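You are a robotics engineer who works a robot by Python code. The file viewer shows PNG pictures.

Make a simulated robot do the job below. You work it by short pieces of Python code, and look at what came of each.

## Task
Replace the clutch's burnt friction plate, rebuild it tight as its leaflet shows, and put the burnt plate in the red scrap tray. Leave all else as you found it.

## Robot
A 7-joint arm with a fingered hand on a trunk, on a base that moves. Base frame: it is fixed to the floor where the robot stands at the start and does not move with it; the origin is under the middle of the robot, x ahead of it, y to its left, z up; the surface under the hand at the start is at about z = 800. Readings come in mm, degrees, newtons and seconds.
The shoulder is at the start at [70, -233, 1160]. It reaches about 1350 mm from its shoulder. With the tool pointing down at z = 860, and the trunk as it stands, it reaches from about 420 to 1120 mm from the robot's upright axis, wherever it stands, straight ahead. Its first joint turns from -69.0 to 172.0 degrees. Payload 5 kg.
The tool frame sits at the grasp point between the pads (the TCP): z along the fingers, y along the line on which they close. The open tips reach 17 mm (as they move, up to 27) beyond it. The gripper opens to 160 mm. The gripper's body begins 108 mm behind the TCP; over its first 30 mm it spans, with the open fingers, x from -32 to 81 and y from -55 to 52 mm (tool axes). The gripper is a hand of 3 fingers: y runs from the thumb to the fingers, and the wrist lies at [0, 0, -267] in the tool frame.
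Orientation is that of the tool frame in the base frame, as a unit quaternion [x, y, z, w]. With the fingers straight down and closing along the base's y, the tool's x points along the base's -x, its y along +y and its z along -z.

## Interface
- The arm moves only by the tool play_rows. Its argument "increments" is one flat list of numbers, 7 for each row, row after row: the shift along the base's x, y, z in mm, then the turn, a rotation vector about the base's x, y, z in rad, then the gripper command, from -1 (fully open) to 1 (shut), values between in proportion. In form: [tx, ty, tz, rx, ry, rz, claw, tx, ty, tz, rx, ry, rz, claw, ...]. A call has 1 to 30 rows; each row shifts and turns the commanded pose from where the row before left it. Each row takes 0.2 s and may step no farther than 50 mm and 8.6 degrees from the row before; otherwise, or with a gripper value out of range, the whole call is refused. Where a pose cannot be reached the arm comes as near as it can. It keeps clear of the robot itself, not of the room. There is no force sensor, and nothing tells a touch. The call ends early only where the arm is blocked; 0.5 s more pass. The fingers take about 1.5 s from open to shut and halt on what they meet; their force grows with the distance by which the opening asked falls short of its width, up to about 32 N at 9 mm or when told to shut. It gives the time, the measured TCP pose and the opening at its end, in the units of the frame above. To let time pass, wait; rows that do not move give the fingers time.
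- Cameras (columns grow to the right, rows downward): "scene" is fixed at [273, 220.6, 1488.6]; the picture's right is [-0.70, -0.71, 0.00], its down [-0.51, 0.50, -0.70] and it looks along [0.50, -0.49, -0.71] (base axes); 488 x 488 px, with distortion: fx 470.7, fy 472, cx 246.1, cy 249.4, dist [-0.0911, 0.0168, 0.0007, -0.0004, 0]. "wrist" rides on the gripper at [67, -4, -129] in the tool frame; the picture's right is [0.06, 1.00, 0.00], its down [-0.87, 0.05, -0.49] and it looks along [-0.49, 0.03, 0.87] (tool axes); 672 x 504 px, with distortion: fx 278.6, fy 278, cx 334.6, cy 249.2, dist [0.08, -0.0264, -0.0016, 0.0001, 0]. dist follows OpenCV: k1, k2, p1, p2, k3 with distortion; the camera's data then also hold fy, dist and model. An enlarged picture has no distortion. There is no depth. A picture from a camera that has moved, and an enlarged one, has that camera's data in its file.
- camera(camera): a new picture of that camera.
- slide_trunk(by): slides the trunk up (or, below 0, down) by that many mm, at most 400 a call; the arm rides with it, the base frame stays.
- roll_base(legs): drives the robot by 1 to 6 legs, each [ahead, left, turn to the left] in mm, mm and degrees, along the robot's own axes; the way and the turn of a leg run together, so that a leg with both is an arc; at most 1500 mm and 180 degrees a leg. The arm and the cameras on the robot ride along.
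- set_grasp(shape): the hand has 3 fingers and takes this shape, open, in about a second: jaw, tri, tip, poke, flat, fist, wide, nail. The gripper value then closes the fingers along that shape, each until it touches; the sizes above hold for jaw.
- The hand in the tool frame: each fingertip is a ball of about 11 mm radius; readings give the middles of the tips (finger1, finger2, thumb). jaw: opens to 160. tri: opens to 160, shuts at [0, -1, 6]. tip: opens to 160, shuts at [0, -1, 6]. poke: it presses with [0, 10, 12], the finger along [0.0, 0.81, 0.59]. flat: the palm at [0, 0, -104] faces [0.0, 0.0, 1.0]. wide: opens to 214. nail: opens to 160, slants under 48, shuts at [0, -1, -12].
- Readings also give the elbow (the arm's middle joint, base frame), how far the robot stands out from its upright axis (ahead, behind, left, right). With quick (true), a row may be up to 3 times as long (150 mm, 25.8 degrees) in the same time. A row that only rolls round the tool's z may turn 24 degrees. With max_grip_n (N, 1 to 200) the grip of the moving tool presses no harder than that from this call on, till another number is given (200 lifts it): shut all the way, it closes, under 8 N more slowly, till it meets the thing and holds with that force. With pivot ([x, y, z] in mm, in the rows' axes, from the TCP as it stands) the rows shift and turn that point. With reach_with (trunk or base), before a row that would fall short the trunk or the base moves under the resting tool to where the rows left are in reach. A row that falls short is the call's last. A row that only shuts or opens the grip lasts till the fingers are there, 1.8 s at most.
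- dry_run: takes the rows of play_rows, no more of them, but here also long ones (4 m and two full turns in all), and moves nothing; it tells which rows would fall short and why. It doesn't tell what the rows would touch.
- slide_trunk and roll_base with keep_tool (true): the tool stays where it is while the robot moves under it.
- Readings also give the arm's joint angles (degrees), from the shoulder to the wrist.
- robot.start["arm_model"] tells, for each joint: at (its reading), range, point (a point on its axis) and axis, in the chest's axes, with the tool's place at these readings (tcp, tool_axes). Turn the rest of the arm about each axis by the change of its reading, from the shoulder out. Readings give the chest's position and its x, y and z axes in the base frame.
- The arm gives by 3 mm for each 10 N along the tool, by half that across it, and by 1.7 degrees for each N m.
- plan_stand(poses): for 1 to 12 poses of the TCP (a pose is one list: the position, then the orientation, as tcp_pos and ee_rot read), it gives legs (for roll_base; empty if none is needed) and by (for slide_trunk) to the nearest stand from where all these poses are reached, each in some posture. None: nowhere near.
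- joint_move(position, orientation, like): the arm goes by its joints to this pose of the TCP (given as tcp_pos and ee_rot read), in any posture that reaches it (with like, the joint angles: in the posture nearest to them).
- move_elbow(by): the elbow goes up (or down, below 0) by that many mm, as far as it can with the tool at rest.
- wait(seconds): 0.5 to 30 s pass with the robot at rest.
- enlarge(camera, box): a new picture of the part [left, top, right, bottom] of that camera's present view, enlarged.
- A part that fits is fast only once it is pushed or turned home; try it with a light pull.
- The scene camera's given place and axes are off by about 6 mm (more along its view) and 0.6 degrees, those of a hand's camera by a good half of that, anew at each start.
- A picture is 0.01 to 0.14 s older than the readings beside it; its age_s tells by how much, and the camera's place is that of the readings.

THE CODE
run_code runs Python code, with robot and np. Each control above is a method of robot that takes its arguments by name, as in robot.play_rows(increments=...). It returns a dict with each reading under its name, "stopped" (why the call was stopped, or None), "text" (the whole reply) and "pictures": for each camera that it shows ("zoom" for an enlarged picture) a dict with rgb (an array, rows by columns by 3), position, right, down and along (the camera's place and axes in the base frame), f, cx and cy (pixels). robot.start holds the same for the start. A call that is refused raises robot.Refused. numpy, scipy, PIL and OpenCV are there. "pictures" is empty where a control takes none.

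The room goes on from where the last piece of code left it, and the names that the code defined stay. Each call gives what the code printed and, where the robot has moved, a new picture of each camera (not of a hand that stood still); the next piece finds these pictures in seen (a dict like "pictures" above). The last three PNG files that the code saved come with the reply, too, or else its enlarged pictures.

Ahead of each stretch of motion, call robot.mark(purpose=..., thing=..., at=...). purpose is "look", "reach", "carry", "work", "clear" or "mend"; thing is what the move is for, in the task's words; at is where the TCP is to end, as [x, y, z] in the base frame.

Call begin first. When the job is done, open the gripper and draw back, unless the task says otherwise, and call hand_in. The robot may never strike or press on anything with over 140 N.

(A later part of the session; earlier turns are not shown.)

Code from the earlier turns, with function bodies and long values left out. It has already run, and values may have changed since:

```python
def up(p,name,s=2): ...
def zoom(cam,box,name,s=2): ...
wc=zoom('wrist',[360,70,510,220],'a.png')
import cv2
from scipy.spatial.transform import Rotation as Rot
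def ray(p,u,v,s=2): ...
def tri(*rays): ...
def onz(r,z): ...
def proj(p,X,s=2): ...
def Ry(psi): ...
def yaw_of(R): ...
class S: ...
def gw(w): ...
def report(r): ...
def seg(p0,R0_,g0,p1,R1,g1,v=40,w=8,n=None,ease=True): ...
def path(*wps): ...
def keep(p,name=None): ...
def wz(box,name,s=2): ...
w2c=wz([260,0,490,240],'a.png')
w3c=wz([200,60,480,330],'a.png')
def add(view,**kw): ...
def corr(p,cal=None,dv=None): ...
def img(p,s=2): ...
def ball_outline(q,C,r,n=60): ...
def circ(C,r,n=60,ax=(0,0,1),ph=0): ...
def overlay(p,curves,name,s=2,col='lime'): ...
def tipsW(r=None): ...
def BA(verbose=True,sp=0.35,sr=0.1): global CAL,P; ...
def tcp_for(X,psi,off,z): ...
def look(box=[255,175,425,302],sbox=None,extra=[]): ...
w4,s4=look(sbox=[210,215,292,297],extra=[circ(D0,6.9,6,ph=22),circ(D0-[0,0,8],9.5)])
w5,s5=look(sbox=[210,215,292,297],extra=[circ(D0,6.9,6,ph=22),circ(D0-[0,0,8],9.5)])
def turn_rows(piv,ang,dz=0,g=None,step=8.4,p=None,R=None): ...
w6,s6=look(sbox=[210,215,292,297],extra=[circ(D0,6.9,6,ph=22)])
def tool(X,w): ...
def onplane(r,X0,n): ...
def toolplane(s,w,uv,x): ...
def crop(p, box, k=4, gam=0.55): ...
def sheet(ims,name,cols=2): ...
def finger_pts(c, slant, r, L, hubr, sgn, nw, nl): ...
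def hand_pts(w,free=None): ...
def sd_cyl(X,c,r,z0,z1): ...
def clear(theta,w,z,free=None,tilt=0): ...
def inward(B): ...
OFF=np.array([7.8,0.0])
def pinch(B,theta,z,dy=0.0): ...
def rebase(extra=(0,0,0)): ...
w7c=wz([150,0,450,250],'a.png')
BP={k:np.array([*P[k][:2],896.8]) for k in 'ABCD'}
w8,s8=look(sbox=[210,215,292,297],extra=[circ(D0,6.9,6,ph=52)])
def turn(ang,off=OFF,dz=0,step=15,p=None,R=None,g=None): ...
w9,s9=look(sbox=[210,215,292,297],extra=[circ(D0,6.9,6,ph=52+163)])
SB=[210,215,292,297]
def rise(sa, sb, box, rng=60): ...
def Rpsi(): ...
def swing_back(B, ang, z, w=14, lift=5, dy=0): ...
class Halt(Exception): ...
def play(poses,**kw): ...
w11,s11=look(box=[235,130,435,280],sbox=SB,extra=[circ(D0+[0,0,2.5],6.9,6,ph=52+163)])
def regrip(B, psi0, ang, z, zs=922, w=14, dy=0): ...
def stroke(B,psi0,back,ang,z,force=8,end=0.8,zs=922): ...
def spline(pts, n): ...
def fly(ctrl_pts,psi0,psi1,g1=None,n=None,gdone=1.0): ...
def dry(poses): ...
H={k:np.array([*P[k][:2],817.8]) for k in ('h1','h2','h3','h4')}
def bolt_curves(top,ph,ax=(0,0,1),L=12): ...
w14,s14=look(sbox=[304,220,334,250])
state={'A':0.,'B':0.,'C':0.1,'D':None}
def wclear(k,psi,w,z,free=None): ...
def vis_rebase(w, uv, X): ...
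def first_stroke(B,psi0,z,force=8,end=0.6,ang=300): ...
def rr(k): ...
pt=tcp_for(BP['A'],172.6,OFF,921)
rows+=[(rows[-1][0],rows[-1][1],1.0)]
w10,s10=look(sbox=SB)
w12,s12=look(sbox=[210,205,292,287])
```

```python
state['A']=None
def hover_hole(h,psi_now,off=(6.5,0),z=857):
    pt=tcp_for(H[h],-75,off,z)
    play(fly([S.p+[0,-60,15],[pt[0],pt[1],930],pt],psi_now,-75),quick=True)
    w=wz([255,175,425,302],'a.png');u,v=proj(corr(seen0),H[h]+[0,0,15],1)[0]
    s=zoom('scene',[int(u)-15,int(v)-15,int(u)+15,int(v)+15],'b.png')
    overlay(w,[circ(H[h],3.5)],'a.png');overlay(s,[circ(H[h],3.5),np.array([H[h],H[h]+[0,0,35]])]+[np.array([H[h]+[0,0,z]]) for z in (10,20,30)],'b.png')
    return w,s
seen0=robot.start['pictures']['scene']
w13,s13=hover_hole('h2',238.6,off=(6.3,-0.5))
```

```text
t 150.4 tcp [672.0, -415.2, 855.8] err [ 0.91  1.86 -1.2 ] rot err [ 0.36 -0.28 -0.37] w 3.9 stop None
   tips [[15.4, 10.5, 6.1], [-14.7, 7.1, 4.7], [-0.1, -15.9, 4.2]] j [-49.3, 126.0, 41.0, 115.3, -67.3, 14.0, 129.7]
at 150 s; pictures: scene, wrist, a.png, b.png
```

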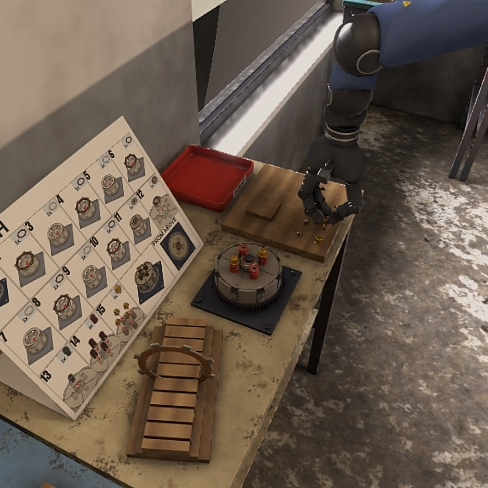

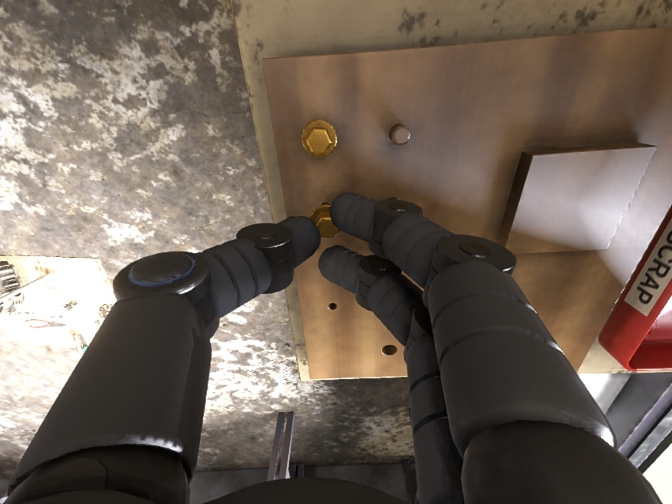

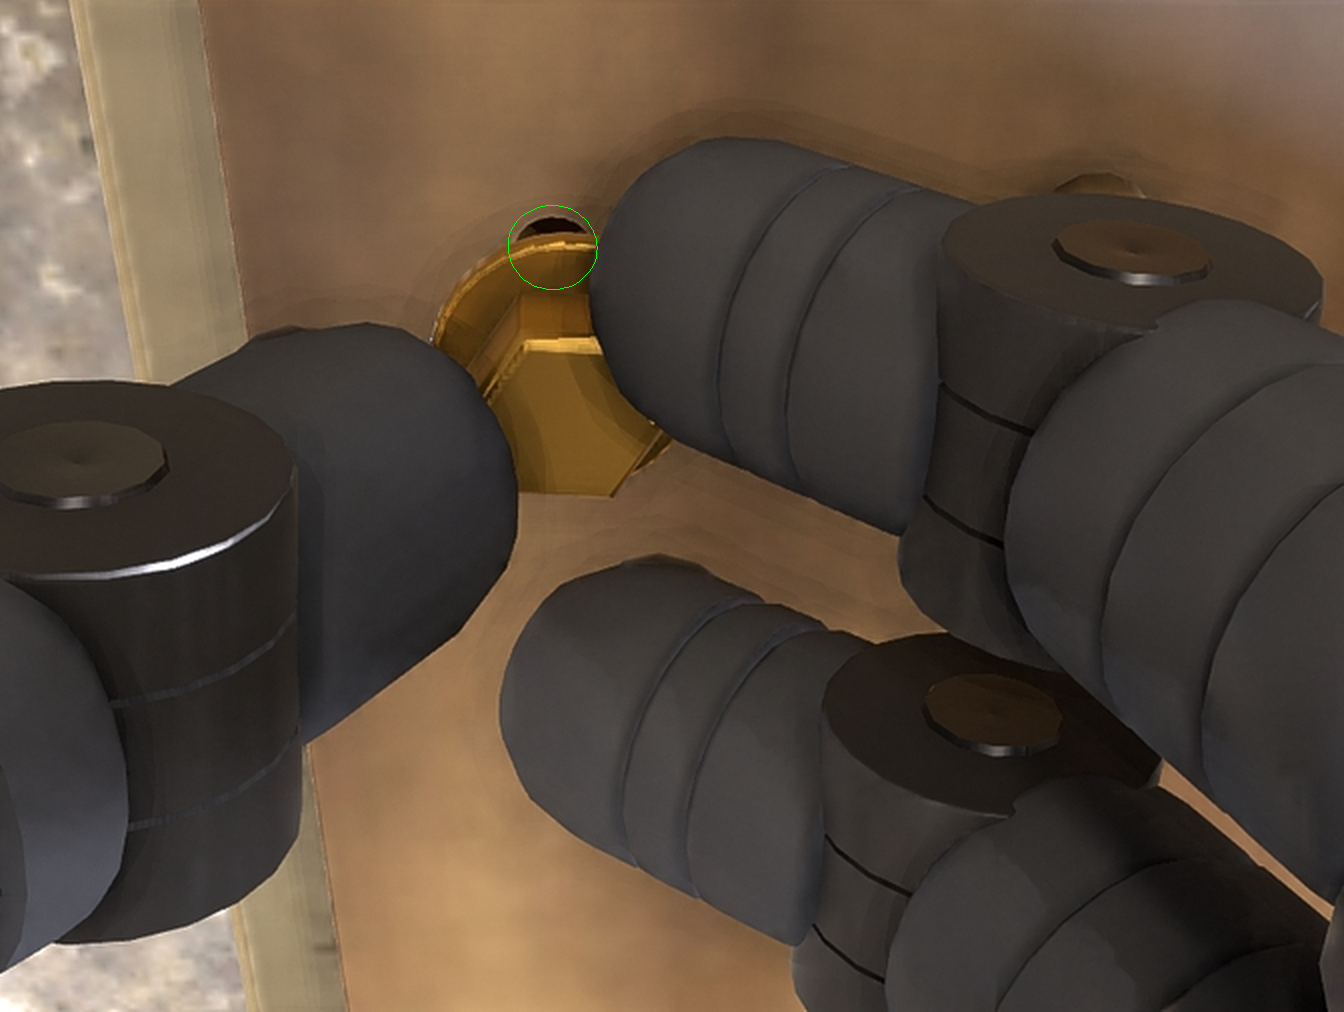

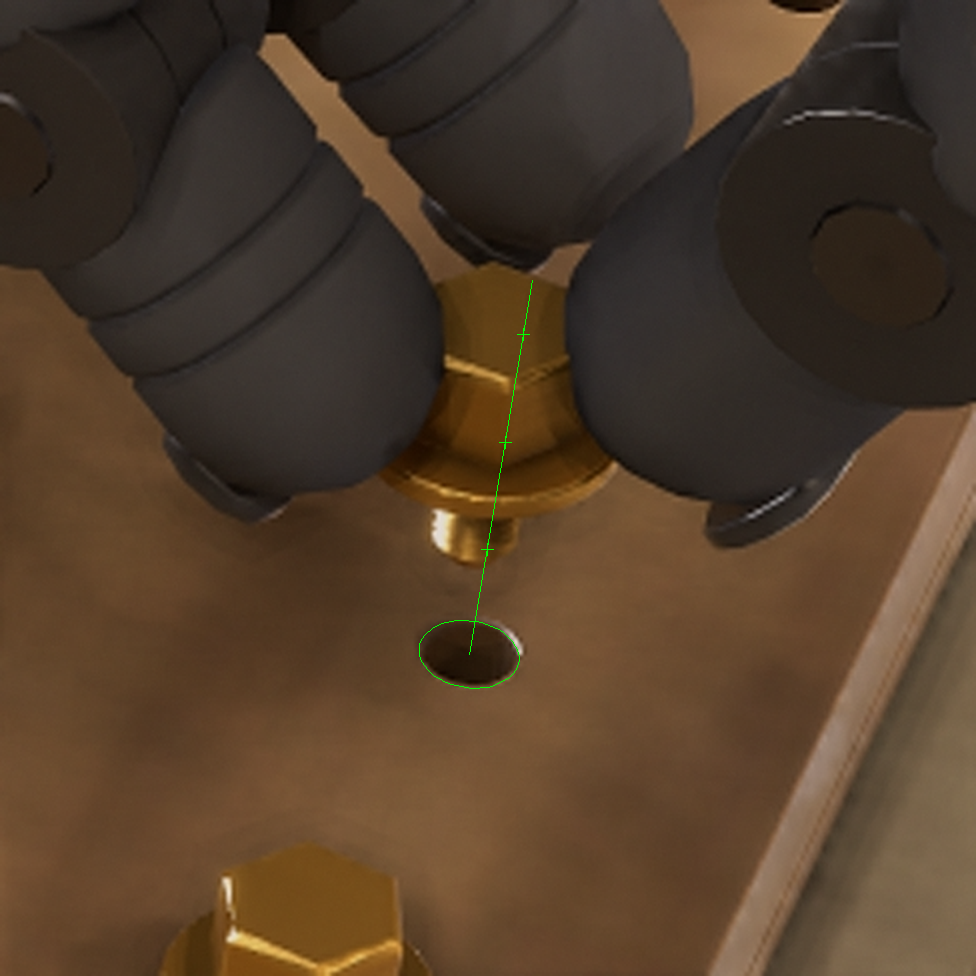

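```python
def bolt_tip(w,s,uw,us,ut,L=19.6):
    X,e=tri(ray(corr(s),*us),ray(corr(w),*uw))
    o,d=ray(corr(s),*ut);b=(X-o)@d;h2=L*L-np.linalg.norm(np.cross(X-o,d))**2
    T=o+d*(b+np.sqrt(max(h2,0)))
    print('head',X,'tool',tool(X,w),e,'tip-head',T-X);return X,T
X,T=bolt_tip(w13,s13,(566,417),(502,325),(474,533))
print(X-H['h2'],T-H['h2'])
def insert_board(h,X,T):
    dt=H[h]-T;dh=H[h]-X;p0=S.p.copy();dt[2]=dh[2]=0;gap=T[2]-H[h][2]
    play(path(dict(p=p0+dt+[0,0,-gap+4],n=2,ease=False),dict(p=p0+dt+[0,0,-gap-2],n=2,ease=False),dict(p=p0+(dt+dh)/2+[0,0,-gap-7.5],n=2,ease=False)))
insert_board('h2',X,T)
s=zoom('scene',[310,208,340,238],'b.png')
```

```text
head [ 670.87 -411.33  847.4 ] tool [ 3.98 -0.17  8.42] [0.1, 0.1] tip-head [ -0.18  -0.45 -19.59]
[ 1.9  -0.23 29.6 ] [ 1.72 -0.68 10.01]
t 152.1 tcp [669.8, -415.0, 844.8] err [0.52 1.61 5.31] rot err [ 0.43 -0.19 -0.21] w 3.4 stop None
   tips [[15.0, 10.6, 5.3], [-14.5, 6.0, 4.7], [-0.1, -15.2, 4.6]] j [-50.3, 126.0, 40.5, 115.1, -66.3, 13.3, 129.6]
at 152 s; pictures: scene, wrist, b.png
```

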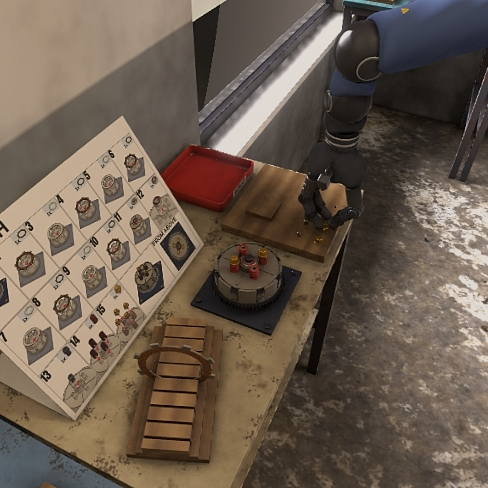

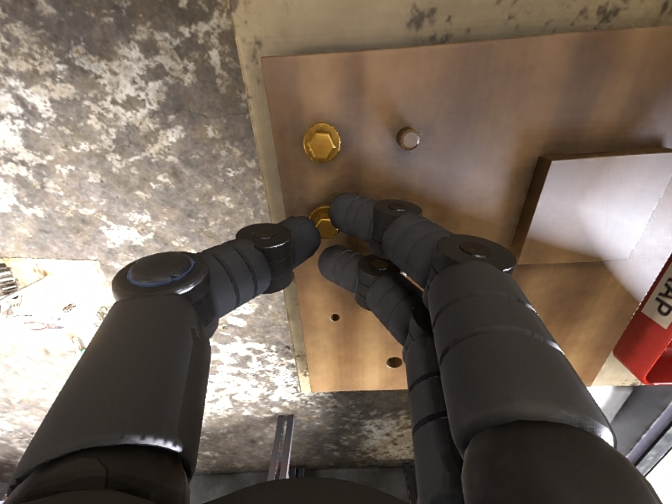

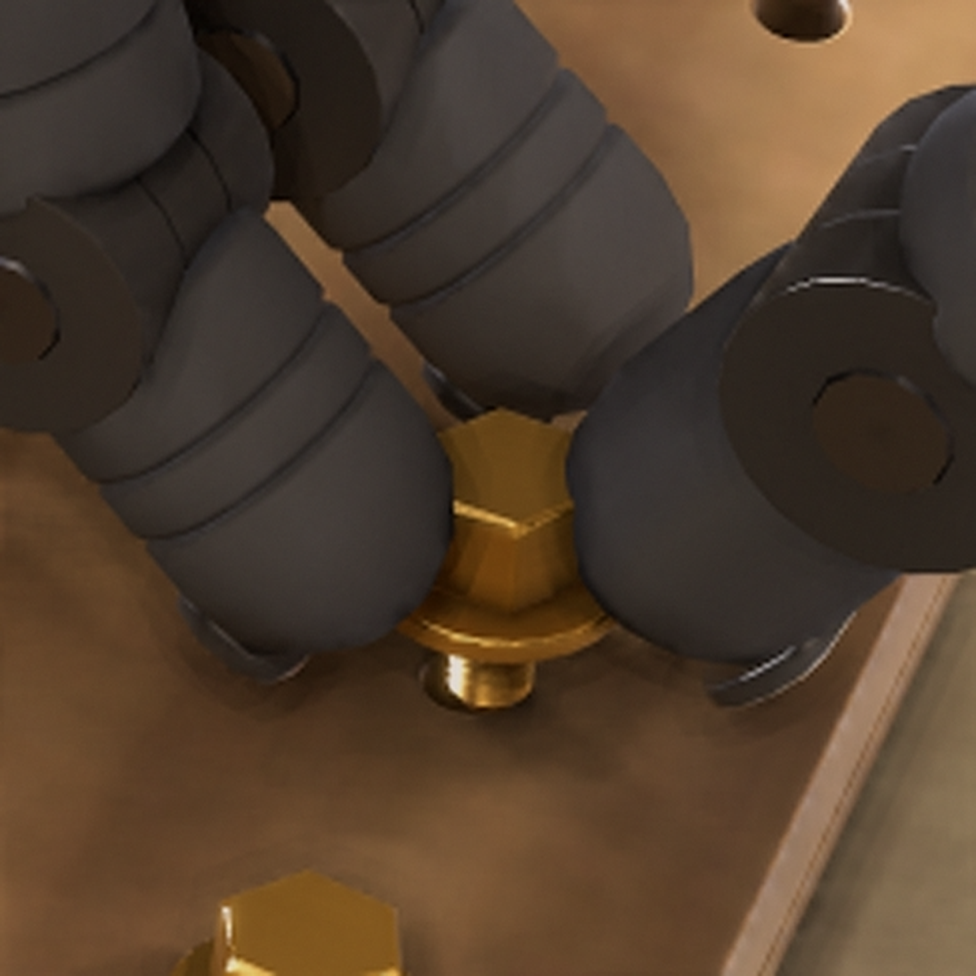

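```python
def scene_axes(X):
    o=corr(seen0)['position'];d=np.array(X)-o;d[2]=0;d/=np.linalg.norm(d)
    return np.array([d[1],-d[0],0]),d   # picture-right, away
er,ea=scene_axes(H['h2']);print(er,ea)
robot.mark(purpose='mend',thing='clutch bolt',at=[670,-416,838])
play(path(dict(p=S.p+[0,0,6.5],n=1),dict(p=S.p+[0,0,6.8]-1.3*er,n=1)))
s=zoom('scene',[310,208,340,238],'b.png');overlay(s,[circ(H['h2'],3.5)],'b.png')
```

```text
[-0.84 -0.53  0.  ] [ 0.53 -0.84  0.  ]
t 153.0 tcp [671.4, -414.8, 845.2] err [ 1.03  1.11 -1.09] rot err [ 0.36 -0.28 -0.46] w 3.2 stop None
   tips [[15.0, 11.2, 5.2], [-14.8, 5.9, 3.5], [-0.1, -15.2, 4.6]] j [-50.0, 126.1, 40.5, 115.4, -66.4, 13.4, 129.9]
at 153 s; pictures: scene, wrist, b.png
```

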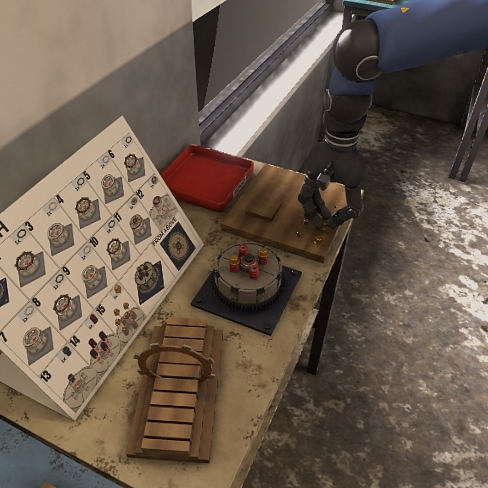

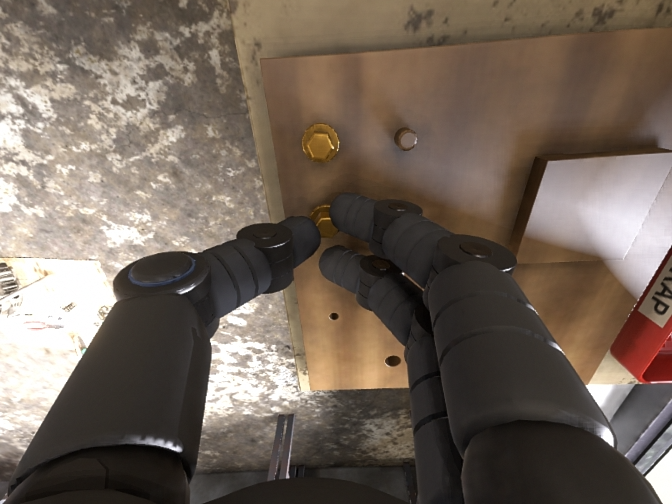

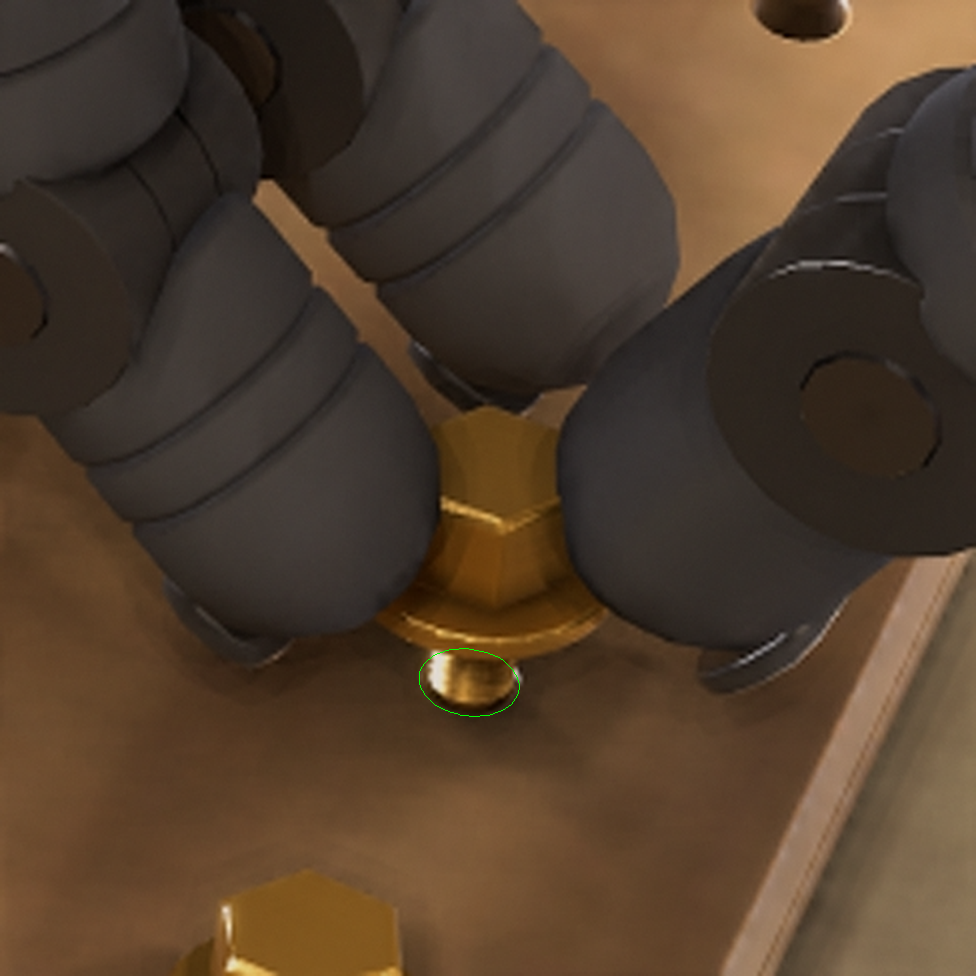

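```python
robot.mark(purpose='carry',thing='clutch bolt',at=[670,-416,838])
play(path(dict(p=S.p+[0,0,-7],n=3,ease=False)))
s=zoom('scene',[310,208,340,238],'b.png');overlay(s,[circ(H['h2'],3.5)],'b.png')
for k in 'BC':
    for ps in range(-90,-40,10): print(k,ps,wclear(k,ps,14,906),wclear(k,ps+300,14,907))
```

```text
t 154.1 tcp [670.3, -416.1, 840.0] err [-0.07 -0.19  0.71] rot err [ 0.29 -0.37 -0.37] w 3.3 stop None
   tips [[15.0, 11.2, 5.2], [-14.7, 7.4, 4.8], [-0.1, -16.1, 4.8]] j [-50.5, 126.1, 40.2, 115.3, -65.9, 12.8, 129.9]
B -90 {} {}
B -80 {} {}
B -70 {'f1n': -0.2} {}
B -60 {'f1n': -0.6} {}
B -50 {'f1n': -0.7} {}
C -90 {'f2': 0.5, 'thn': -0.0} {'f2n': 0.3}
C -80 {} {'f2n': 0.3}
C -70 {} {}
C -60 {'thn': 0.2} {'f2': 0.7, 'f2n': 0.6}
C -50 {'thn': 0.1} {'f2': 0.1, 'f2n': -2.4}
at 154 s; pictures: scene, wrist, b.png
```

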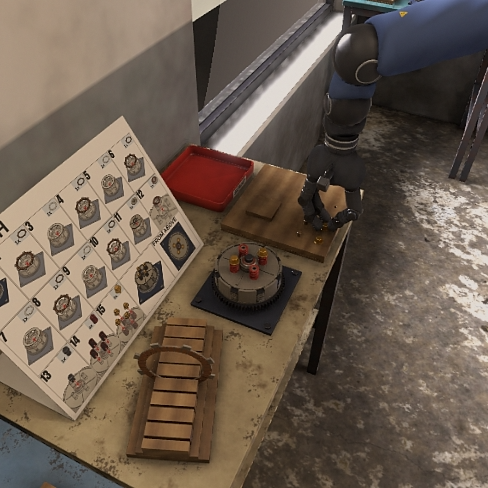

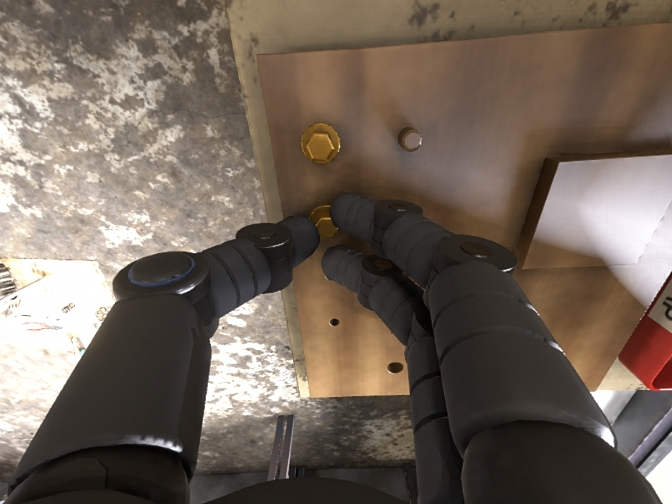

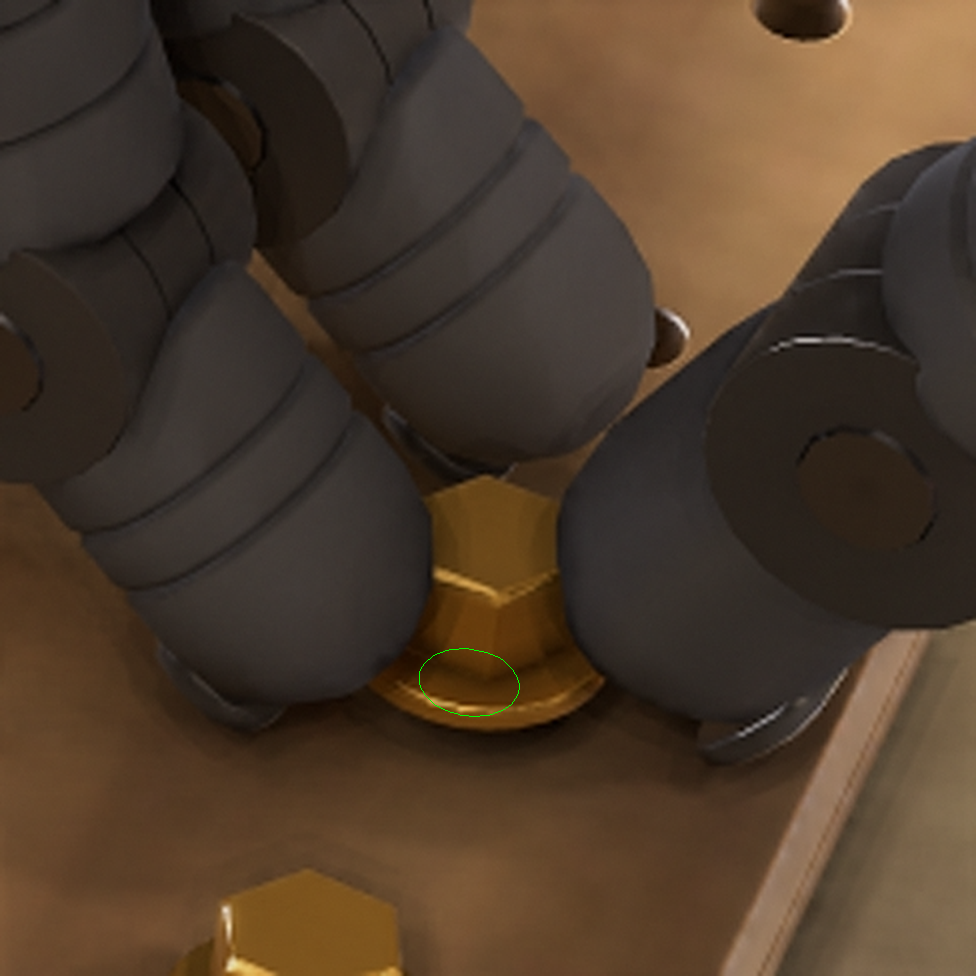

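```python
sa=s
play(path(dict(p=S.p+[0,0,-3.5],n=2,ease=False)))
s=zoom('scene',[310,208,340,238],'b.png');overlay(s,[circ(H['h2'],9.4)],'b.png')
def shift(sa,sb,box,rng=60):
    A=np.array(img(sa,2).convert('L')).astype(np.float32);B=np.array(img(sb,2).convert('L')).astype(np.float32)
    x0,y0,x1,y1=box;m=cv2.matchTemplate(B[max(0,y0-rng):y1+rng,max(0,x0-rng):x1+rng],A[y0:y1,x0:x1],cv2.TM_CCOEFF_NORMED);_,mx,_,(u,v)=cv2.minMaxLoc(m)
    return u+max(0,x0-rng)-x0,v+max(0,y0-rng)-y0,round(mx,2)
print('thumb hub',shift(sa,s,(780,400,910,570)),'f1',shift(sa,s,(100,400,380,620)),'bolt',shift(sa,s,(440,560,560,640)))
w=wz([255,175,425,302],'a.png')
```

```text
t 155.0 tcp [669.7, -416.4, 838.4] err [-0.67 -0.49  2.61] rot err [ 0.27 -0.21 -0.3 ] w 3.8 stop None
   tips [[15.0, 11.2, 5.2], [-15.3, 6.1, 4.4], [0.2, -14.7, 3.7]] j [-50.7, 126.2, 40.2, 115.1, -65.8, 13.0, 129.8]
thumb hub (0, 4, 0.9) f1 (0, 12, 0.98) bolt (0, 8, 0.97)
at 155 s; pictures: scene, wrist, b.png, a.png
```

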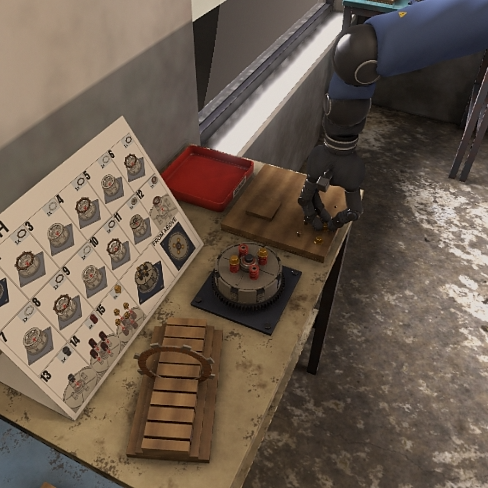

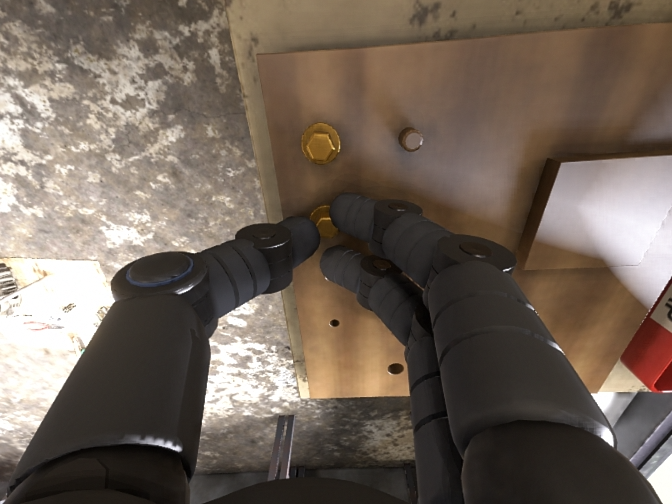

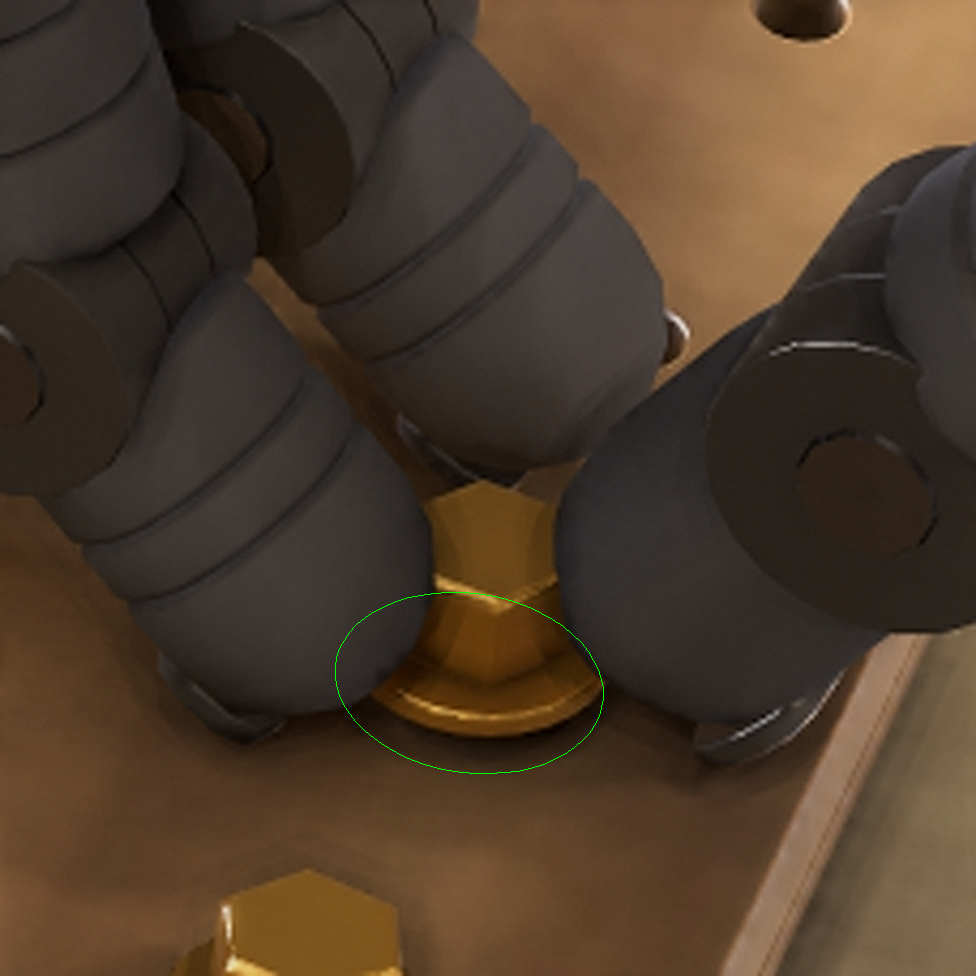

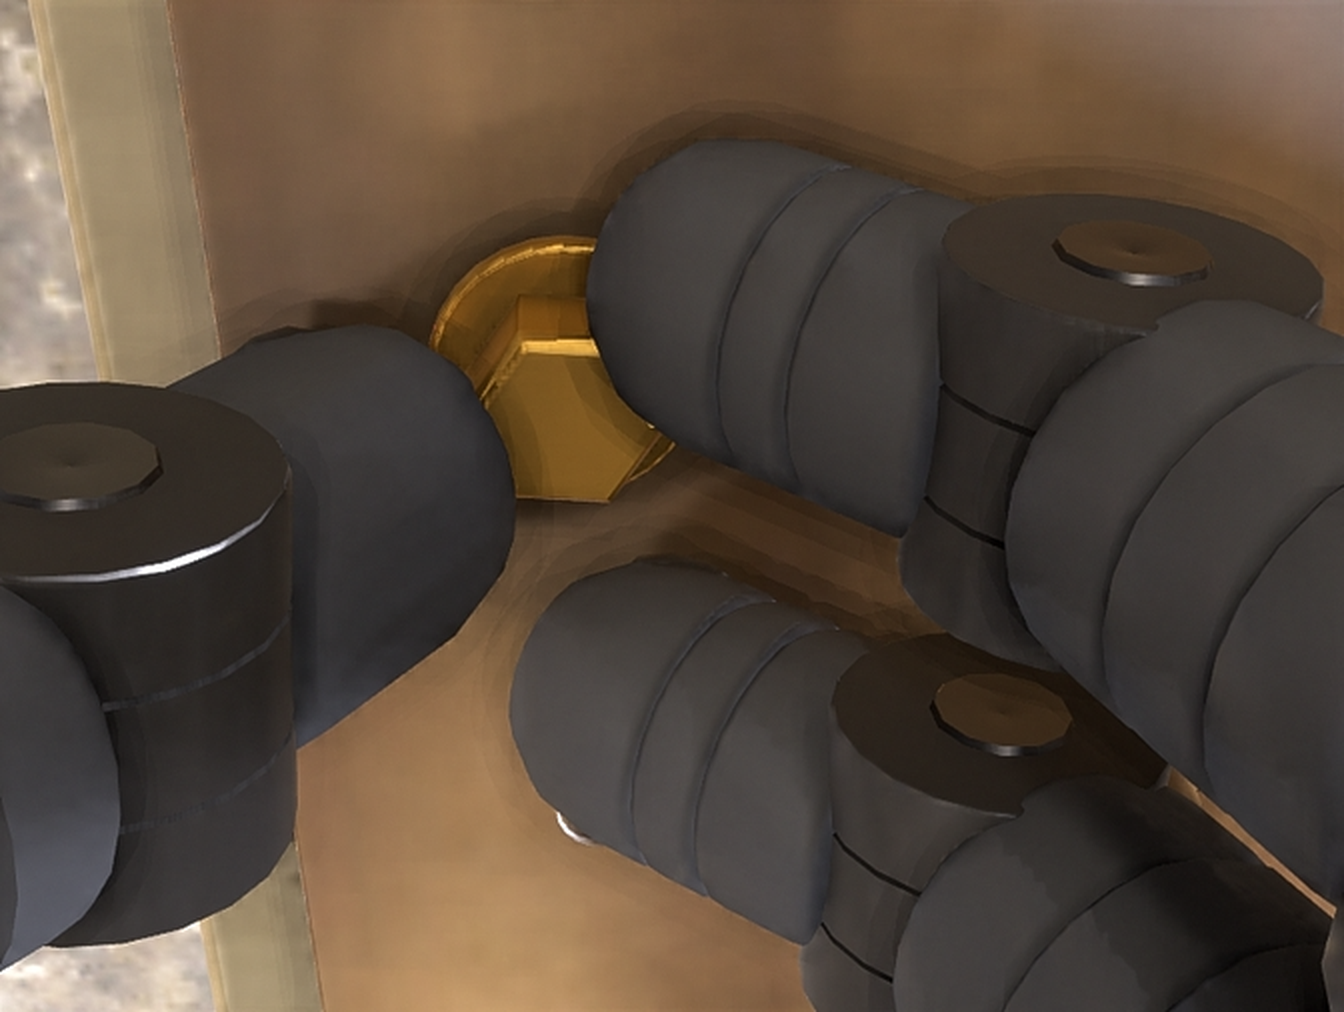

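```python
def to_bolt(k,psi_now,psi0,ph=22,up=0):
    robot.mark(purpose='clear',thing='clutch bolt',at=list(S.p+[0,0,30]))
    rows=path(dict(p=S.p+[0,0,up],g=gw(14),n=2,ease=False))
    play(rows)
    robot.mark(purpose='reach',thing='clutch bolt',at=list(tcp_for(BP[k],psi0,OFF,906)))
    pt=tcp_for(BP[k],psi0,OFF,922)
    play(fly([S.p+[0,0,110],pt+[-10,-40,40],pt],psi_now,psi0))
    return look(sbox=SB,extra=[circ(BP[k],6.9,6,ph=ph)])
w15,s15=to_bolt('B',-75,-67.4,up=3.5)
```

```text
t 155.9 tcp [669.6, -416.2, 838.9] err [-0.77 -0.29 -0.39] rot err [ 0.27 -0.21 -0.3 ] w 14.2 stop None
   tips [[15.2, 15.8, 5.4], [-14.6, 12.0, 4.6], [0.0, -20.1, 4.3]] j [-50.4, 126.1, 40.2, 115.3, -65.8, 12.9, 129.9]
t 158.5 tcp [666.7, -222.6, 920.9] err [-1.43  1.11 -1.1 ] rot err [ 0.41 -0.41 -0.74] w 14.8 stop None
   tips [[14.8, 17.7, 6.2], [-14.9, 17.2, 5.2], [0.4, -18.8, 4.8]] j [-50.1, 141.5, 51.1, 119.8, -64.5, 20.0, 143.7]
at 159 s; pictures: scene, wrist, a.png, b.png
```

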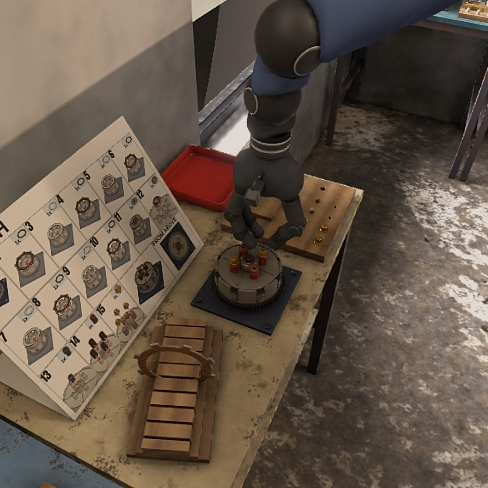

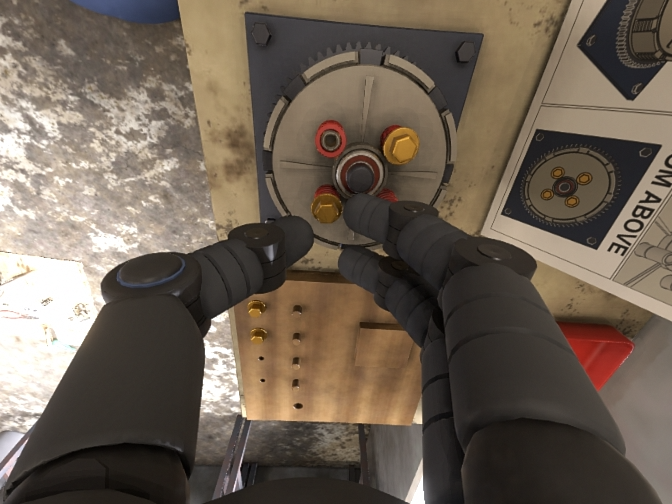

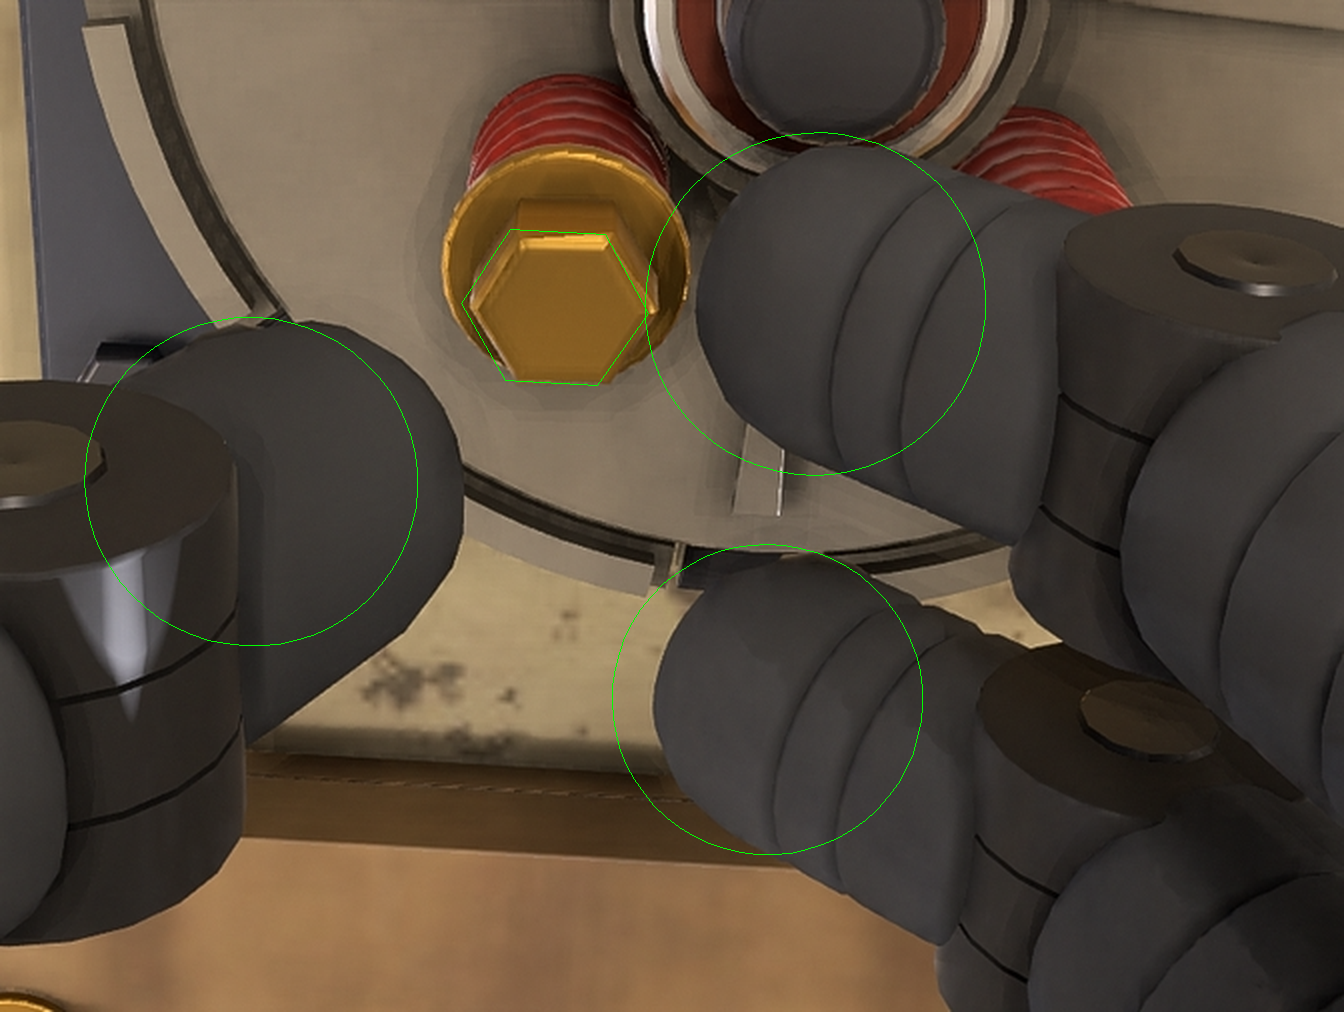

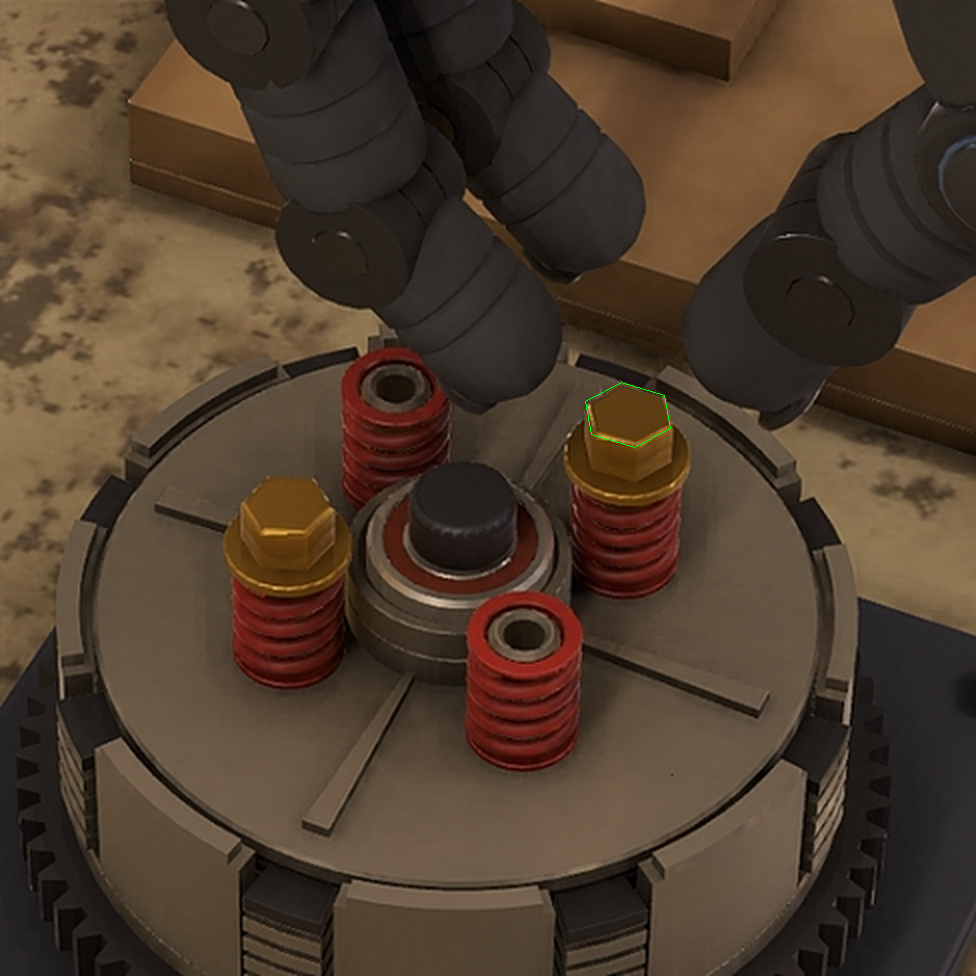

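```python
WV=[wc,w2c,w3c,w4,w5,w6,w7c,w8,w9,w10,w11,w12,w13,w14,w15]
ms=np.array([w['Rt'].inv().apply(w['position']-w['tcp']) for w in WV]);print(ms,ms.mean(0),ms.std(0))
Ms=Rot.concatenate([w['Rt'].inv()*Rot.from_matrix(np.array([w['right'],w['down'],w['along']]).T) for w in WV]);MR=Ms.mean()
print(np.degrees((Ms*MR.inv()).as_rotvec()))
print(MR.as_matrix().T)
print(robot.camera(camera='wrist')['text'])
```

```text
[[  65.75   -5.07 -129.18]
 [  65.5    -5.58 -129.25]
 [  66.23   -4.07 -130.27]
 [  67.68   -2.12 -128.78]
 [  67.68   -2.71 -128.88]
 [  65.47   -5.24 -129.26]
 [  67.     -4.91 -130.14]
 [  67.33   -5.63 -129.5 ]
 [  67.1    -2.85 -129.81]
 [  66.71   -3.11 -128.83]
 [  67.75   -3.61 -129.05]
 [  65.75   -3.52 -129.44]
 [  65.63   -3.5  -128.91]
 [  67.26   -3.39 -128.36]
 [  67.01   -0.97 -130.35]] [  66.66   -3.75 -129.33] [0.82 1.3  0.57]
[[ 0.12 -0.11 -0.07]
 [-0.01 -0.03  0.12]
 [-0.18  0.06 -0.1 ]
 [-0.07  0.06  0.  ]
 [-0.06 -0.1   0.06]
 [ 0.01 -0.02  0.1 ]
 [-0.01  0.1   0.1 ]
 [ 0.03  0.08  0.03]
 [ 0.04  0.06 -0.09]
 [ 0.01  0.09 -0.11]
 [ 0.01 -0.15  0.04]
 [ 0.03  0.06 -0.09]
 [-0.02 -0.09  0.03]
 [-0.06  0.01  0.01]
 [ 0.15 -0.03 -0.03]]
[[ 0.06  1.    0.  ]
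 [-0.87  0.05 -0.49]
 [-0.49  0.03  0.87]]
taken
at 159 s; pictures: none, as the robot has not moved
```

```python
MOUNT=np.array([66.8,-3.85,-129.2])
def keep(p,name=None):
    p=dict(p);Rt=Rot.from_matrix(np.array([p['right'],p['down'],p['along']]).T)*MR.inv()
    p['Rt']=Rt;p['tcp']=np.array(p['position'])-Rt.apply(MOUNT);return p
def ctcp():
    w=keep(robot.camera(camera='wrist')['pictures']['wrist']);print('cam tcp',w['tcp'],'err',w['tcp']-S.p);return w['tcp']
def look(box=[255,175,425,302],sbox=None,extra=[]):
    w=wz(box,'a.png');overlay(w,extra,'a.png');print('cam tcp',w['tcp'],'err',w['tcp']-S.p)
    s=None
    if sbox is not None:
        s=zoom('scene',sbox,'b.png');overlay(s,extra,'b.png')
    return w,s
w15=keep(w15);print(w15['tcp']-S.p)
def vis_rebase(w,uv,X,kz=0.5):
    Y=onz(ray(corr(w),*uv),X[2])
    d=w['tcp']+(X-Y)-S.p;d[2]*=kz;print('vision offset',d);return d
S.p=S.p+vis_rebase(w15,(563,309),BP['B'])
def unscrew(k,psi0,last=(12,12),zs=(906.0,906.2,906.4,906.6,906.9,907.4)):
    B=BP[k];robot.mark(purpose='work',thing='clutch bolt',at=list(tcp_for(B,psi0+300,OFF,908)))
    first_stroke(B,psi0,zs[0],force=10);rr(k);ctcp()
    for z in zs[1:-1]:
        stroke(B,psi0,-300,300,z,end=0.7);rr(k)
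    stroke(B,psi0-last[0],-300-last[0],300+last[0]+last[1],zs[-1],end=0.7);rr(k);ctcp()
    robot.mark(purpose='carry',thing='clutch bolt',at=[684,-455,838])
    play(path(dict(p=S.p+[0,0,28],n=5)))
    return look(sbox=[210,205,292,287])
w12,s12=unscrew('B',-67.4,last=(13,11))
```

```text
[0.9  2.21 0.1 ]
vision offset [0.35 1.97 0.05]
t 160.2 tcp [668.0, -225.6, 905.8] err [-0.13 -1.89 -0.2 ] rot err [ 0.48 -0.32 -0.74] w 4.3 stop None
   tips [[15.3, 12.8, 6.3], [-15.7, 6.8, 5.3], [0.1, -12.8, 4.2]] j [-51.7, 141.0, 51.0, 119.9, -64.2, 18.3, 143.5]
t 163.9 tcp [659.9, -222.9, 907.7] err [-0.49 -0.19  1.1 ] rot err [ 0.26 -0.26 -0.24] w 1.0 stop None
   tips [[14.3, 12.2, 4.9], [-15.0, 6.2, 4.6], [0.3, -12.5, 3.6]] j [-46.4, 144.3, 43.7, 121.3, -57.5, 20.1, -154.9]
B rise (0.97, -0.59, 0.64)
cam tcp [ 659.66 -222.04  906.98] err [-0.73  0.67  0.38]
t 169.3 tcp [668.0, -224.2, 906.1] err [-0.13 -0.49 -0.1 ] rot err [ 0.48 -0.32 -0.33] w 2.8 stop None
   tips [[14.8, 12.9, 5.0], [-15.0, 8.4, 5.0], [-0.4, -13.9, 5.3]] j [-54.2, 139.7, 54.9, 119.6, -67.6, 17.7, 142.6]
t 173.0 tcp [659.6, -222.4, 907.3] err [-0.79  0.31  0.4 ] rot err [ 0.36 -0.46 -0.39] w 2.8 stop None
   tips [[15.4, 11.5, 5.8], [-14.8, 4.3, 4.0], [0.2, -13.0, 3.6]] j [-46.8, 144.2, 43.8, 121.3, -57.4, 19.7, -154.9]
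B rise (1.82, -0.59, 0.58)
t 178.7 tcp [667.6, -225.7, 905.3] err [-0.53 -1.99 -1.1 ] rot err [ 0.54 -0.22 -0.43] w 2.4 stop None
   tips [[14.8, 13.1, 6.1], [-15.5, 4.6, 4.1], [0.2, -12.1, 4.6]] j [-54.2, 139.6, 54.8, 119.6, -67.5, 17.7, 142.4]
t 182.4 tcp [660.9, -222.0, 905.5] err [ 0.51  0.71 -1.6 ] rot err [ 0.46 -0.16  0.22] w 3.7 stop None
   tips [[14.4, 12.1, 5.8], [-15.5, 4.6, 4.1], [-0.2, -13.0, 4.6]] j [-46.8, 144.3, 43.8, 121.1, -57.4, 19.9, -155.3]
B rise (2.68, -0.59, 0.53)
t 187.5 tcp [668.1, -225.4, 904.9] err [-0.03 -1.69 -1.7 ] rot err [ 0.6  -0.13 -0.33] w 5.2 stop None
   tips [[14.5, 15.5, 7.1], [-14.3, 8.5, 5.5], [0.8, -15.1, 4.7]] j [-54.1, 139.6, 54.7, 119.6, -67.4, 17.9, 142.4]
t 191.2 tcp [659.8, -221.6, 906.5] err [-0.59  1.11 -0.8 ] rot err [ 0.1  -0.46 -0.39] w 3.2 stop None
   tips [[14.2, 12.9, 5.0], [-15.2, 5.6, 4.0], [-0.2, -12.9, 5.4]] j [-46.6, 144.4, 43.9, 121.5, -57.6, 19.6, -154.5]
B rise (2.15, -0.59, 0.48)
t 196.3 tcp [668.0, -224.7, 903.8] err [-0.13 -0.99 -3.1 ] rot err [ 0.44 -0.16 -0.58] w 7.6 stop None
   tips [[15.1, 15.8, 6.0], [-15.9, 8.7, 5.5], [-0.2, -16.6, 5.4]] j [-54.3, 139.7, 54.8, 119.5, -67.5, 17.8, 142.6]
t 200.1 tcp [659.7, -222.7, 906.1] err [-0.69  0.01 -1.5 ] rot err [ 0.31 -0.36 -0.55] w 4.8 stop None
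   tips [[14.8, 13.5, 5.0], [-15.2, 4.7, 4.5], [0.0, -13.3, 4.2]] j [-46.8, 144.3, 43.8, 121.4, -57.5, 19.7, -154.6]
B rise (2.9, -0.59, 0.49)
t 205.4 tcp [665.1, -225.2, 904.2] err [-1.33 -1.   -3.2 ] rot err [ 0.42 -0.21 -0.52] w 6.6 stop None
   tips [[15.5, 17.2, 6.4], [-14.7, 9.0, 5.9], [0.1, -18.2, 4.8]] j [-54.7, 139.3, 55.6, 119.9, -68.2, 17.4, 155.8]
t 209.5 tcp [661.9, -221.1, 907.4] err [ 0.24  2.4  -0.7 ] rot err [ 0.18 -0.29 -0.  ] w 4.1 stop None
   tips [[15.2, 11.4, 5.2], [-15.6, 3.9, 4.1], [0.3, -13.9, 3.8]] j [-46.6, 144.7, 43.4, 121.1, -57.0, 20.0, -166.0]
B rise (3.86, -0.59, 0.4)
cam tcp [ 662.31 -221.03  907.23] err [ 0.65  2.47 -0.87]
t 210.9 tcp [660.3, -225.4, 931.8] err [-1.36 -1.9  -4.3 ] rot err [ 0.06 -0.1  -0.51] w 0.0 stop None
   tips [[14.7, 7.4, 5.0], [-15.4, 4.6, 5.0], [-0.3, -7.2, 3.1]] j [-44.5, 144.4, 44.1, 120.9, -58.6, 22.4, -166.1]
cam tcp [ 661.03 -223.94  931.56] err [-0.63 -0.44 -4.54]
at 211 s; pictures: scene, wrist, a.png, b.png
```

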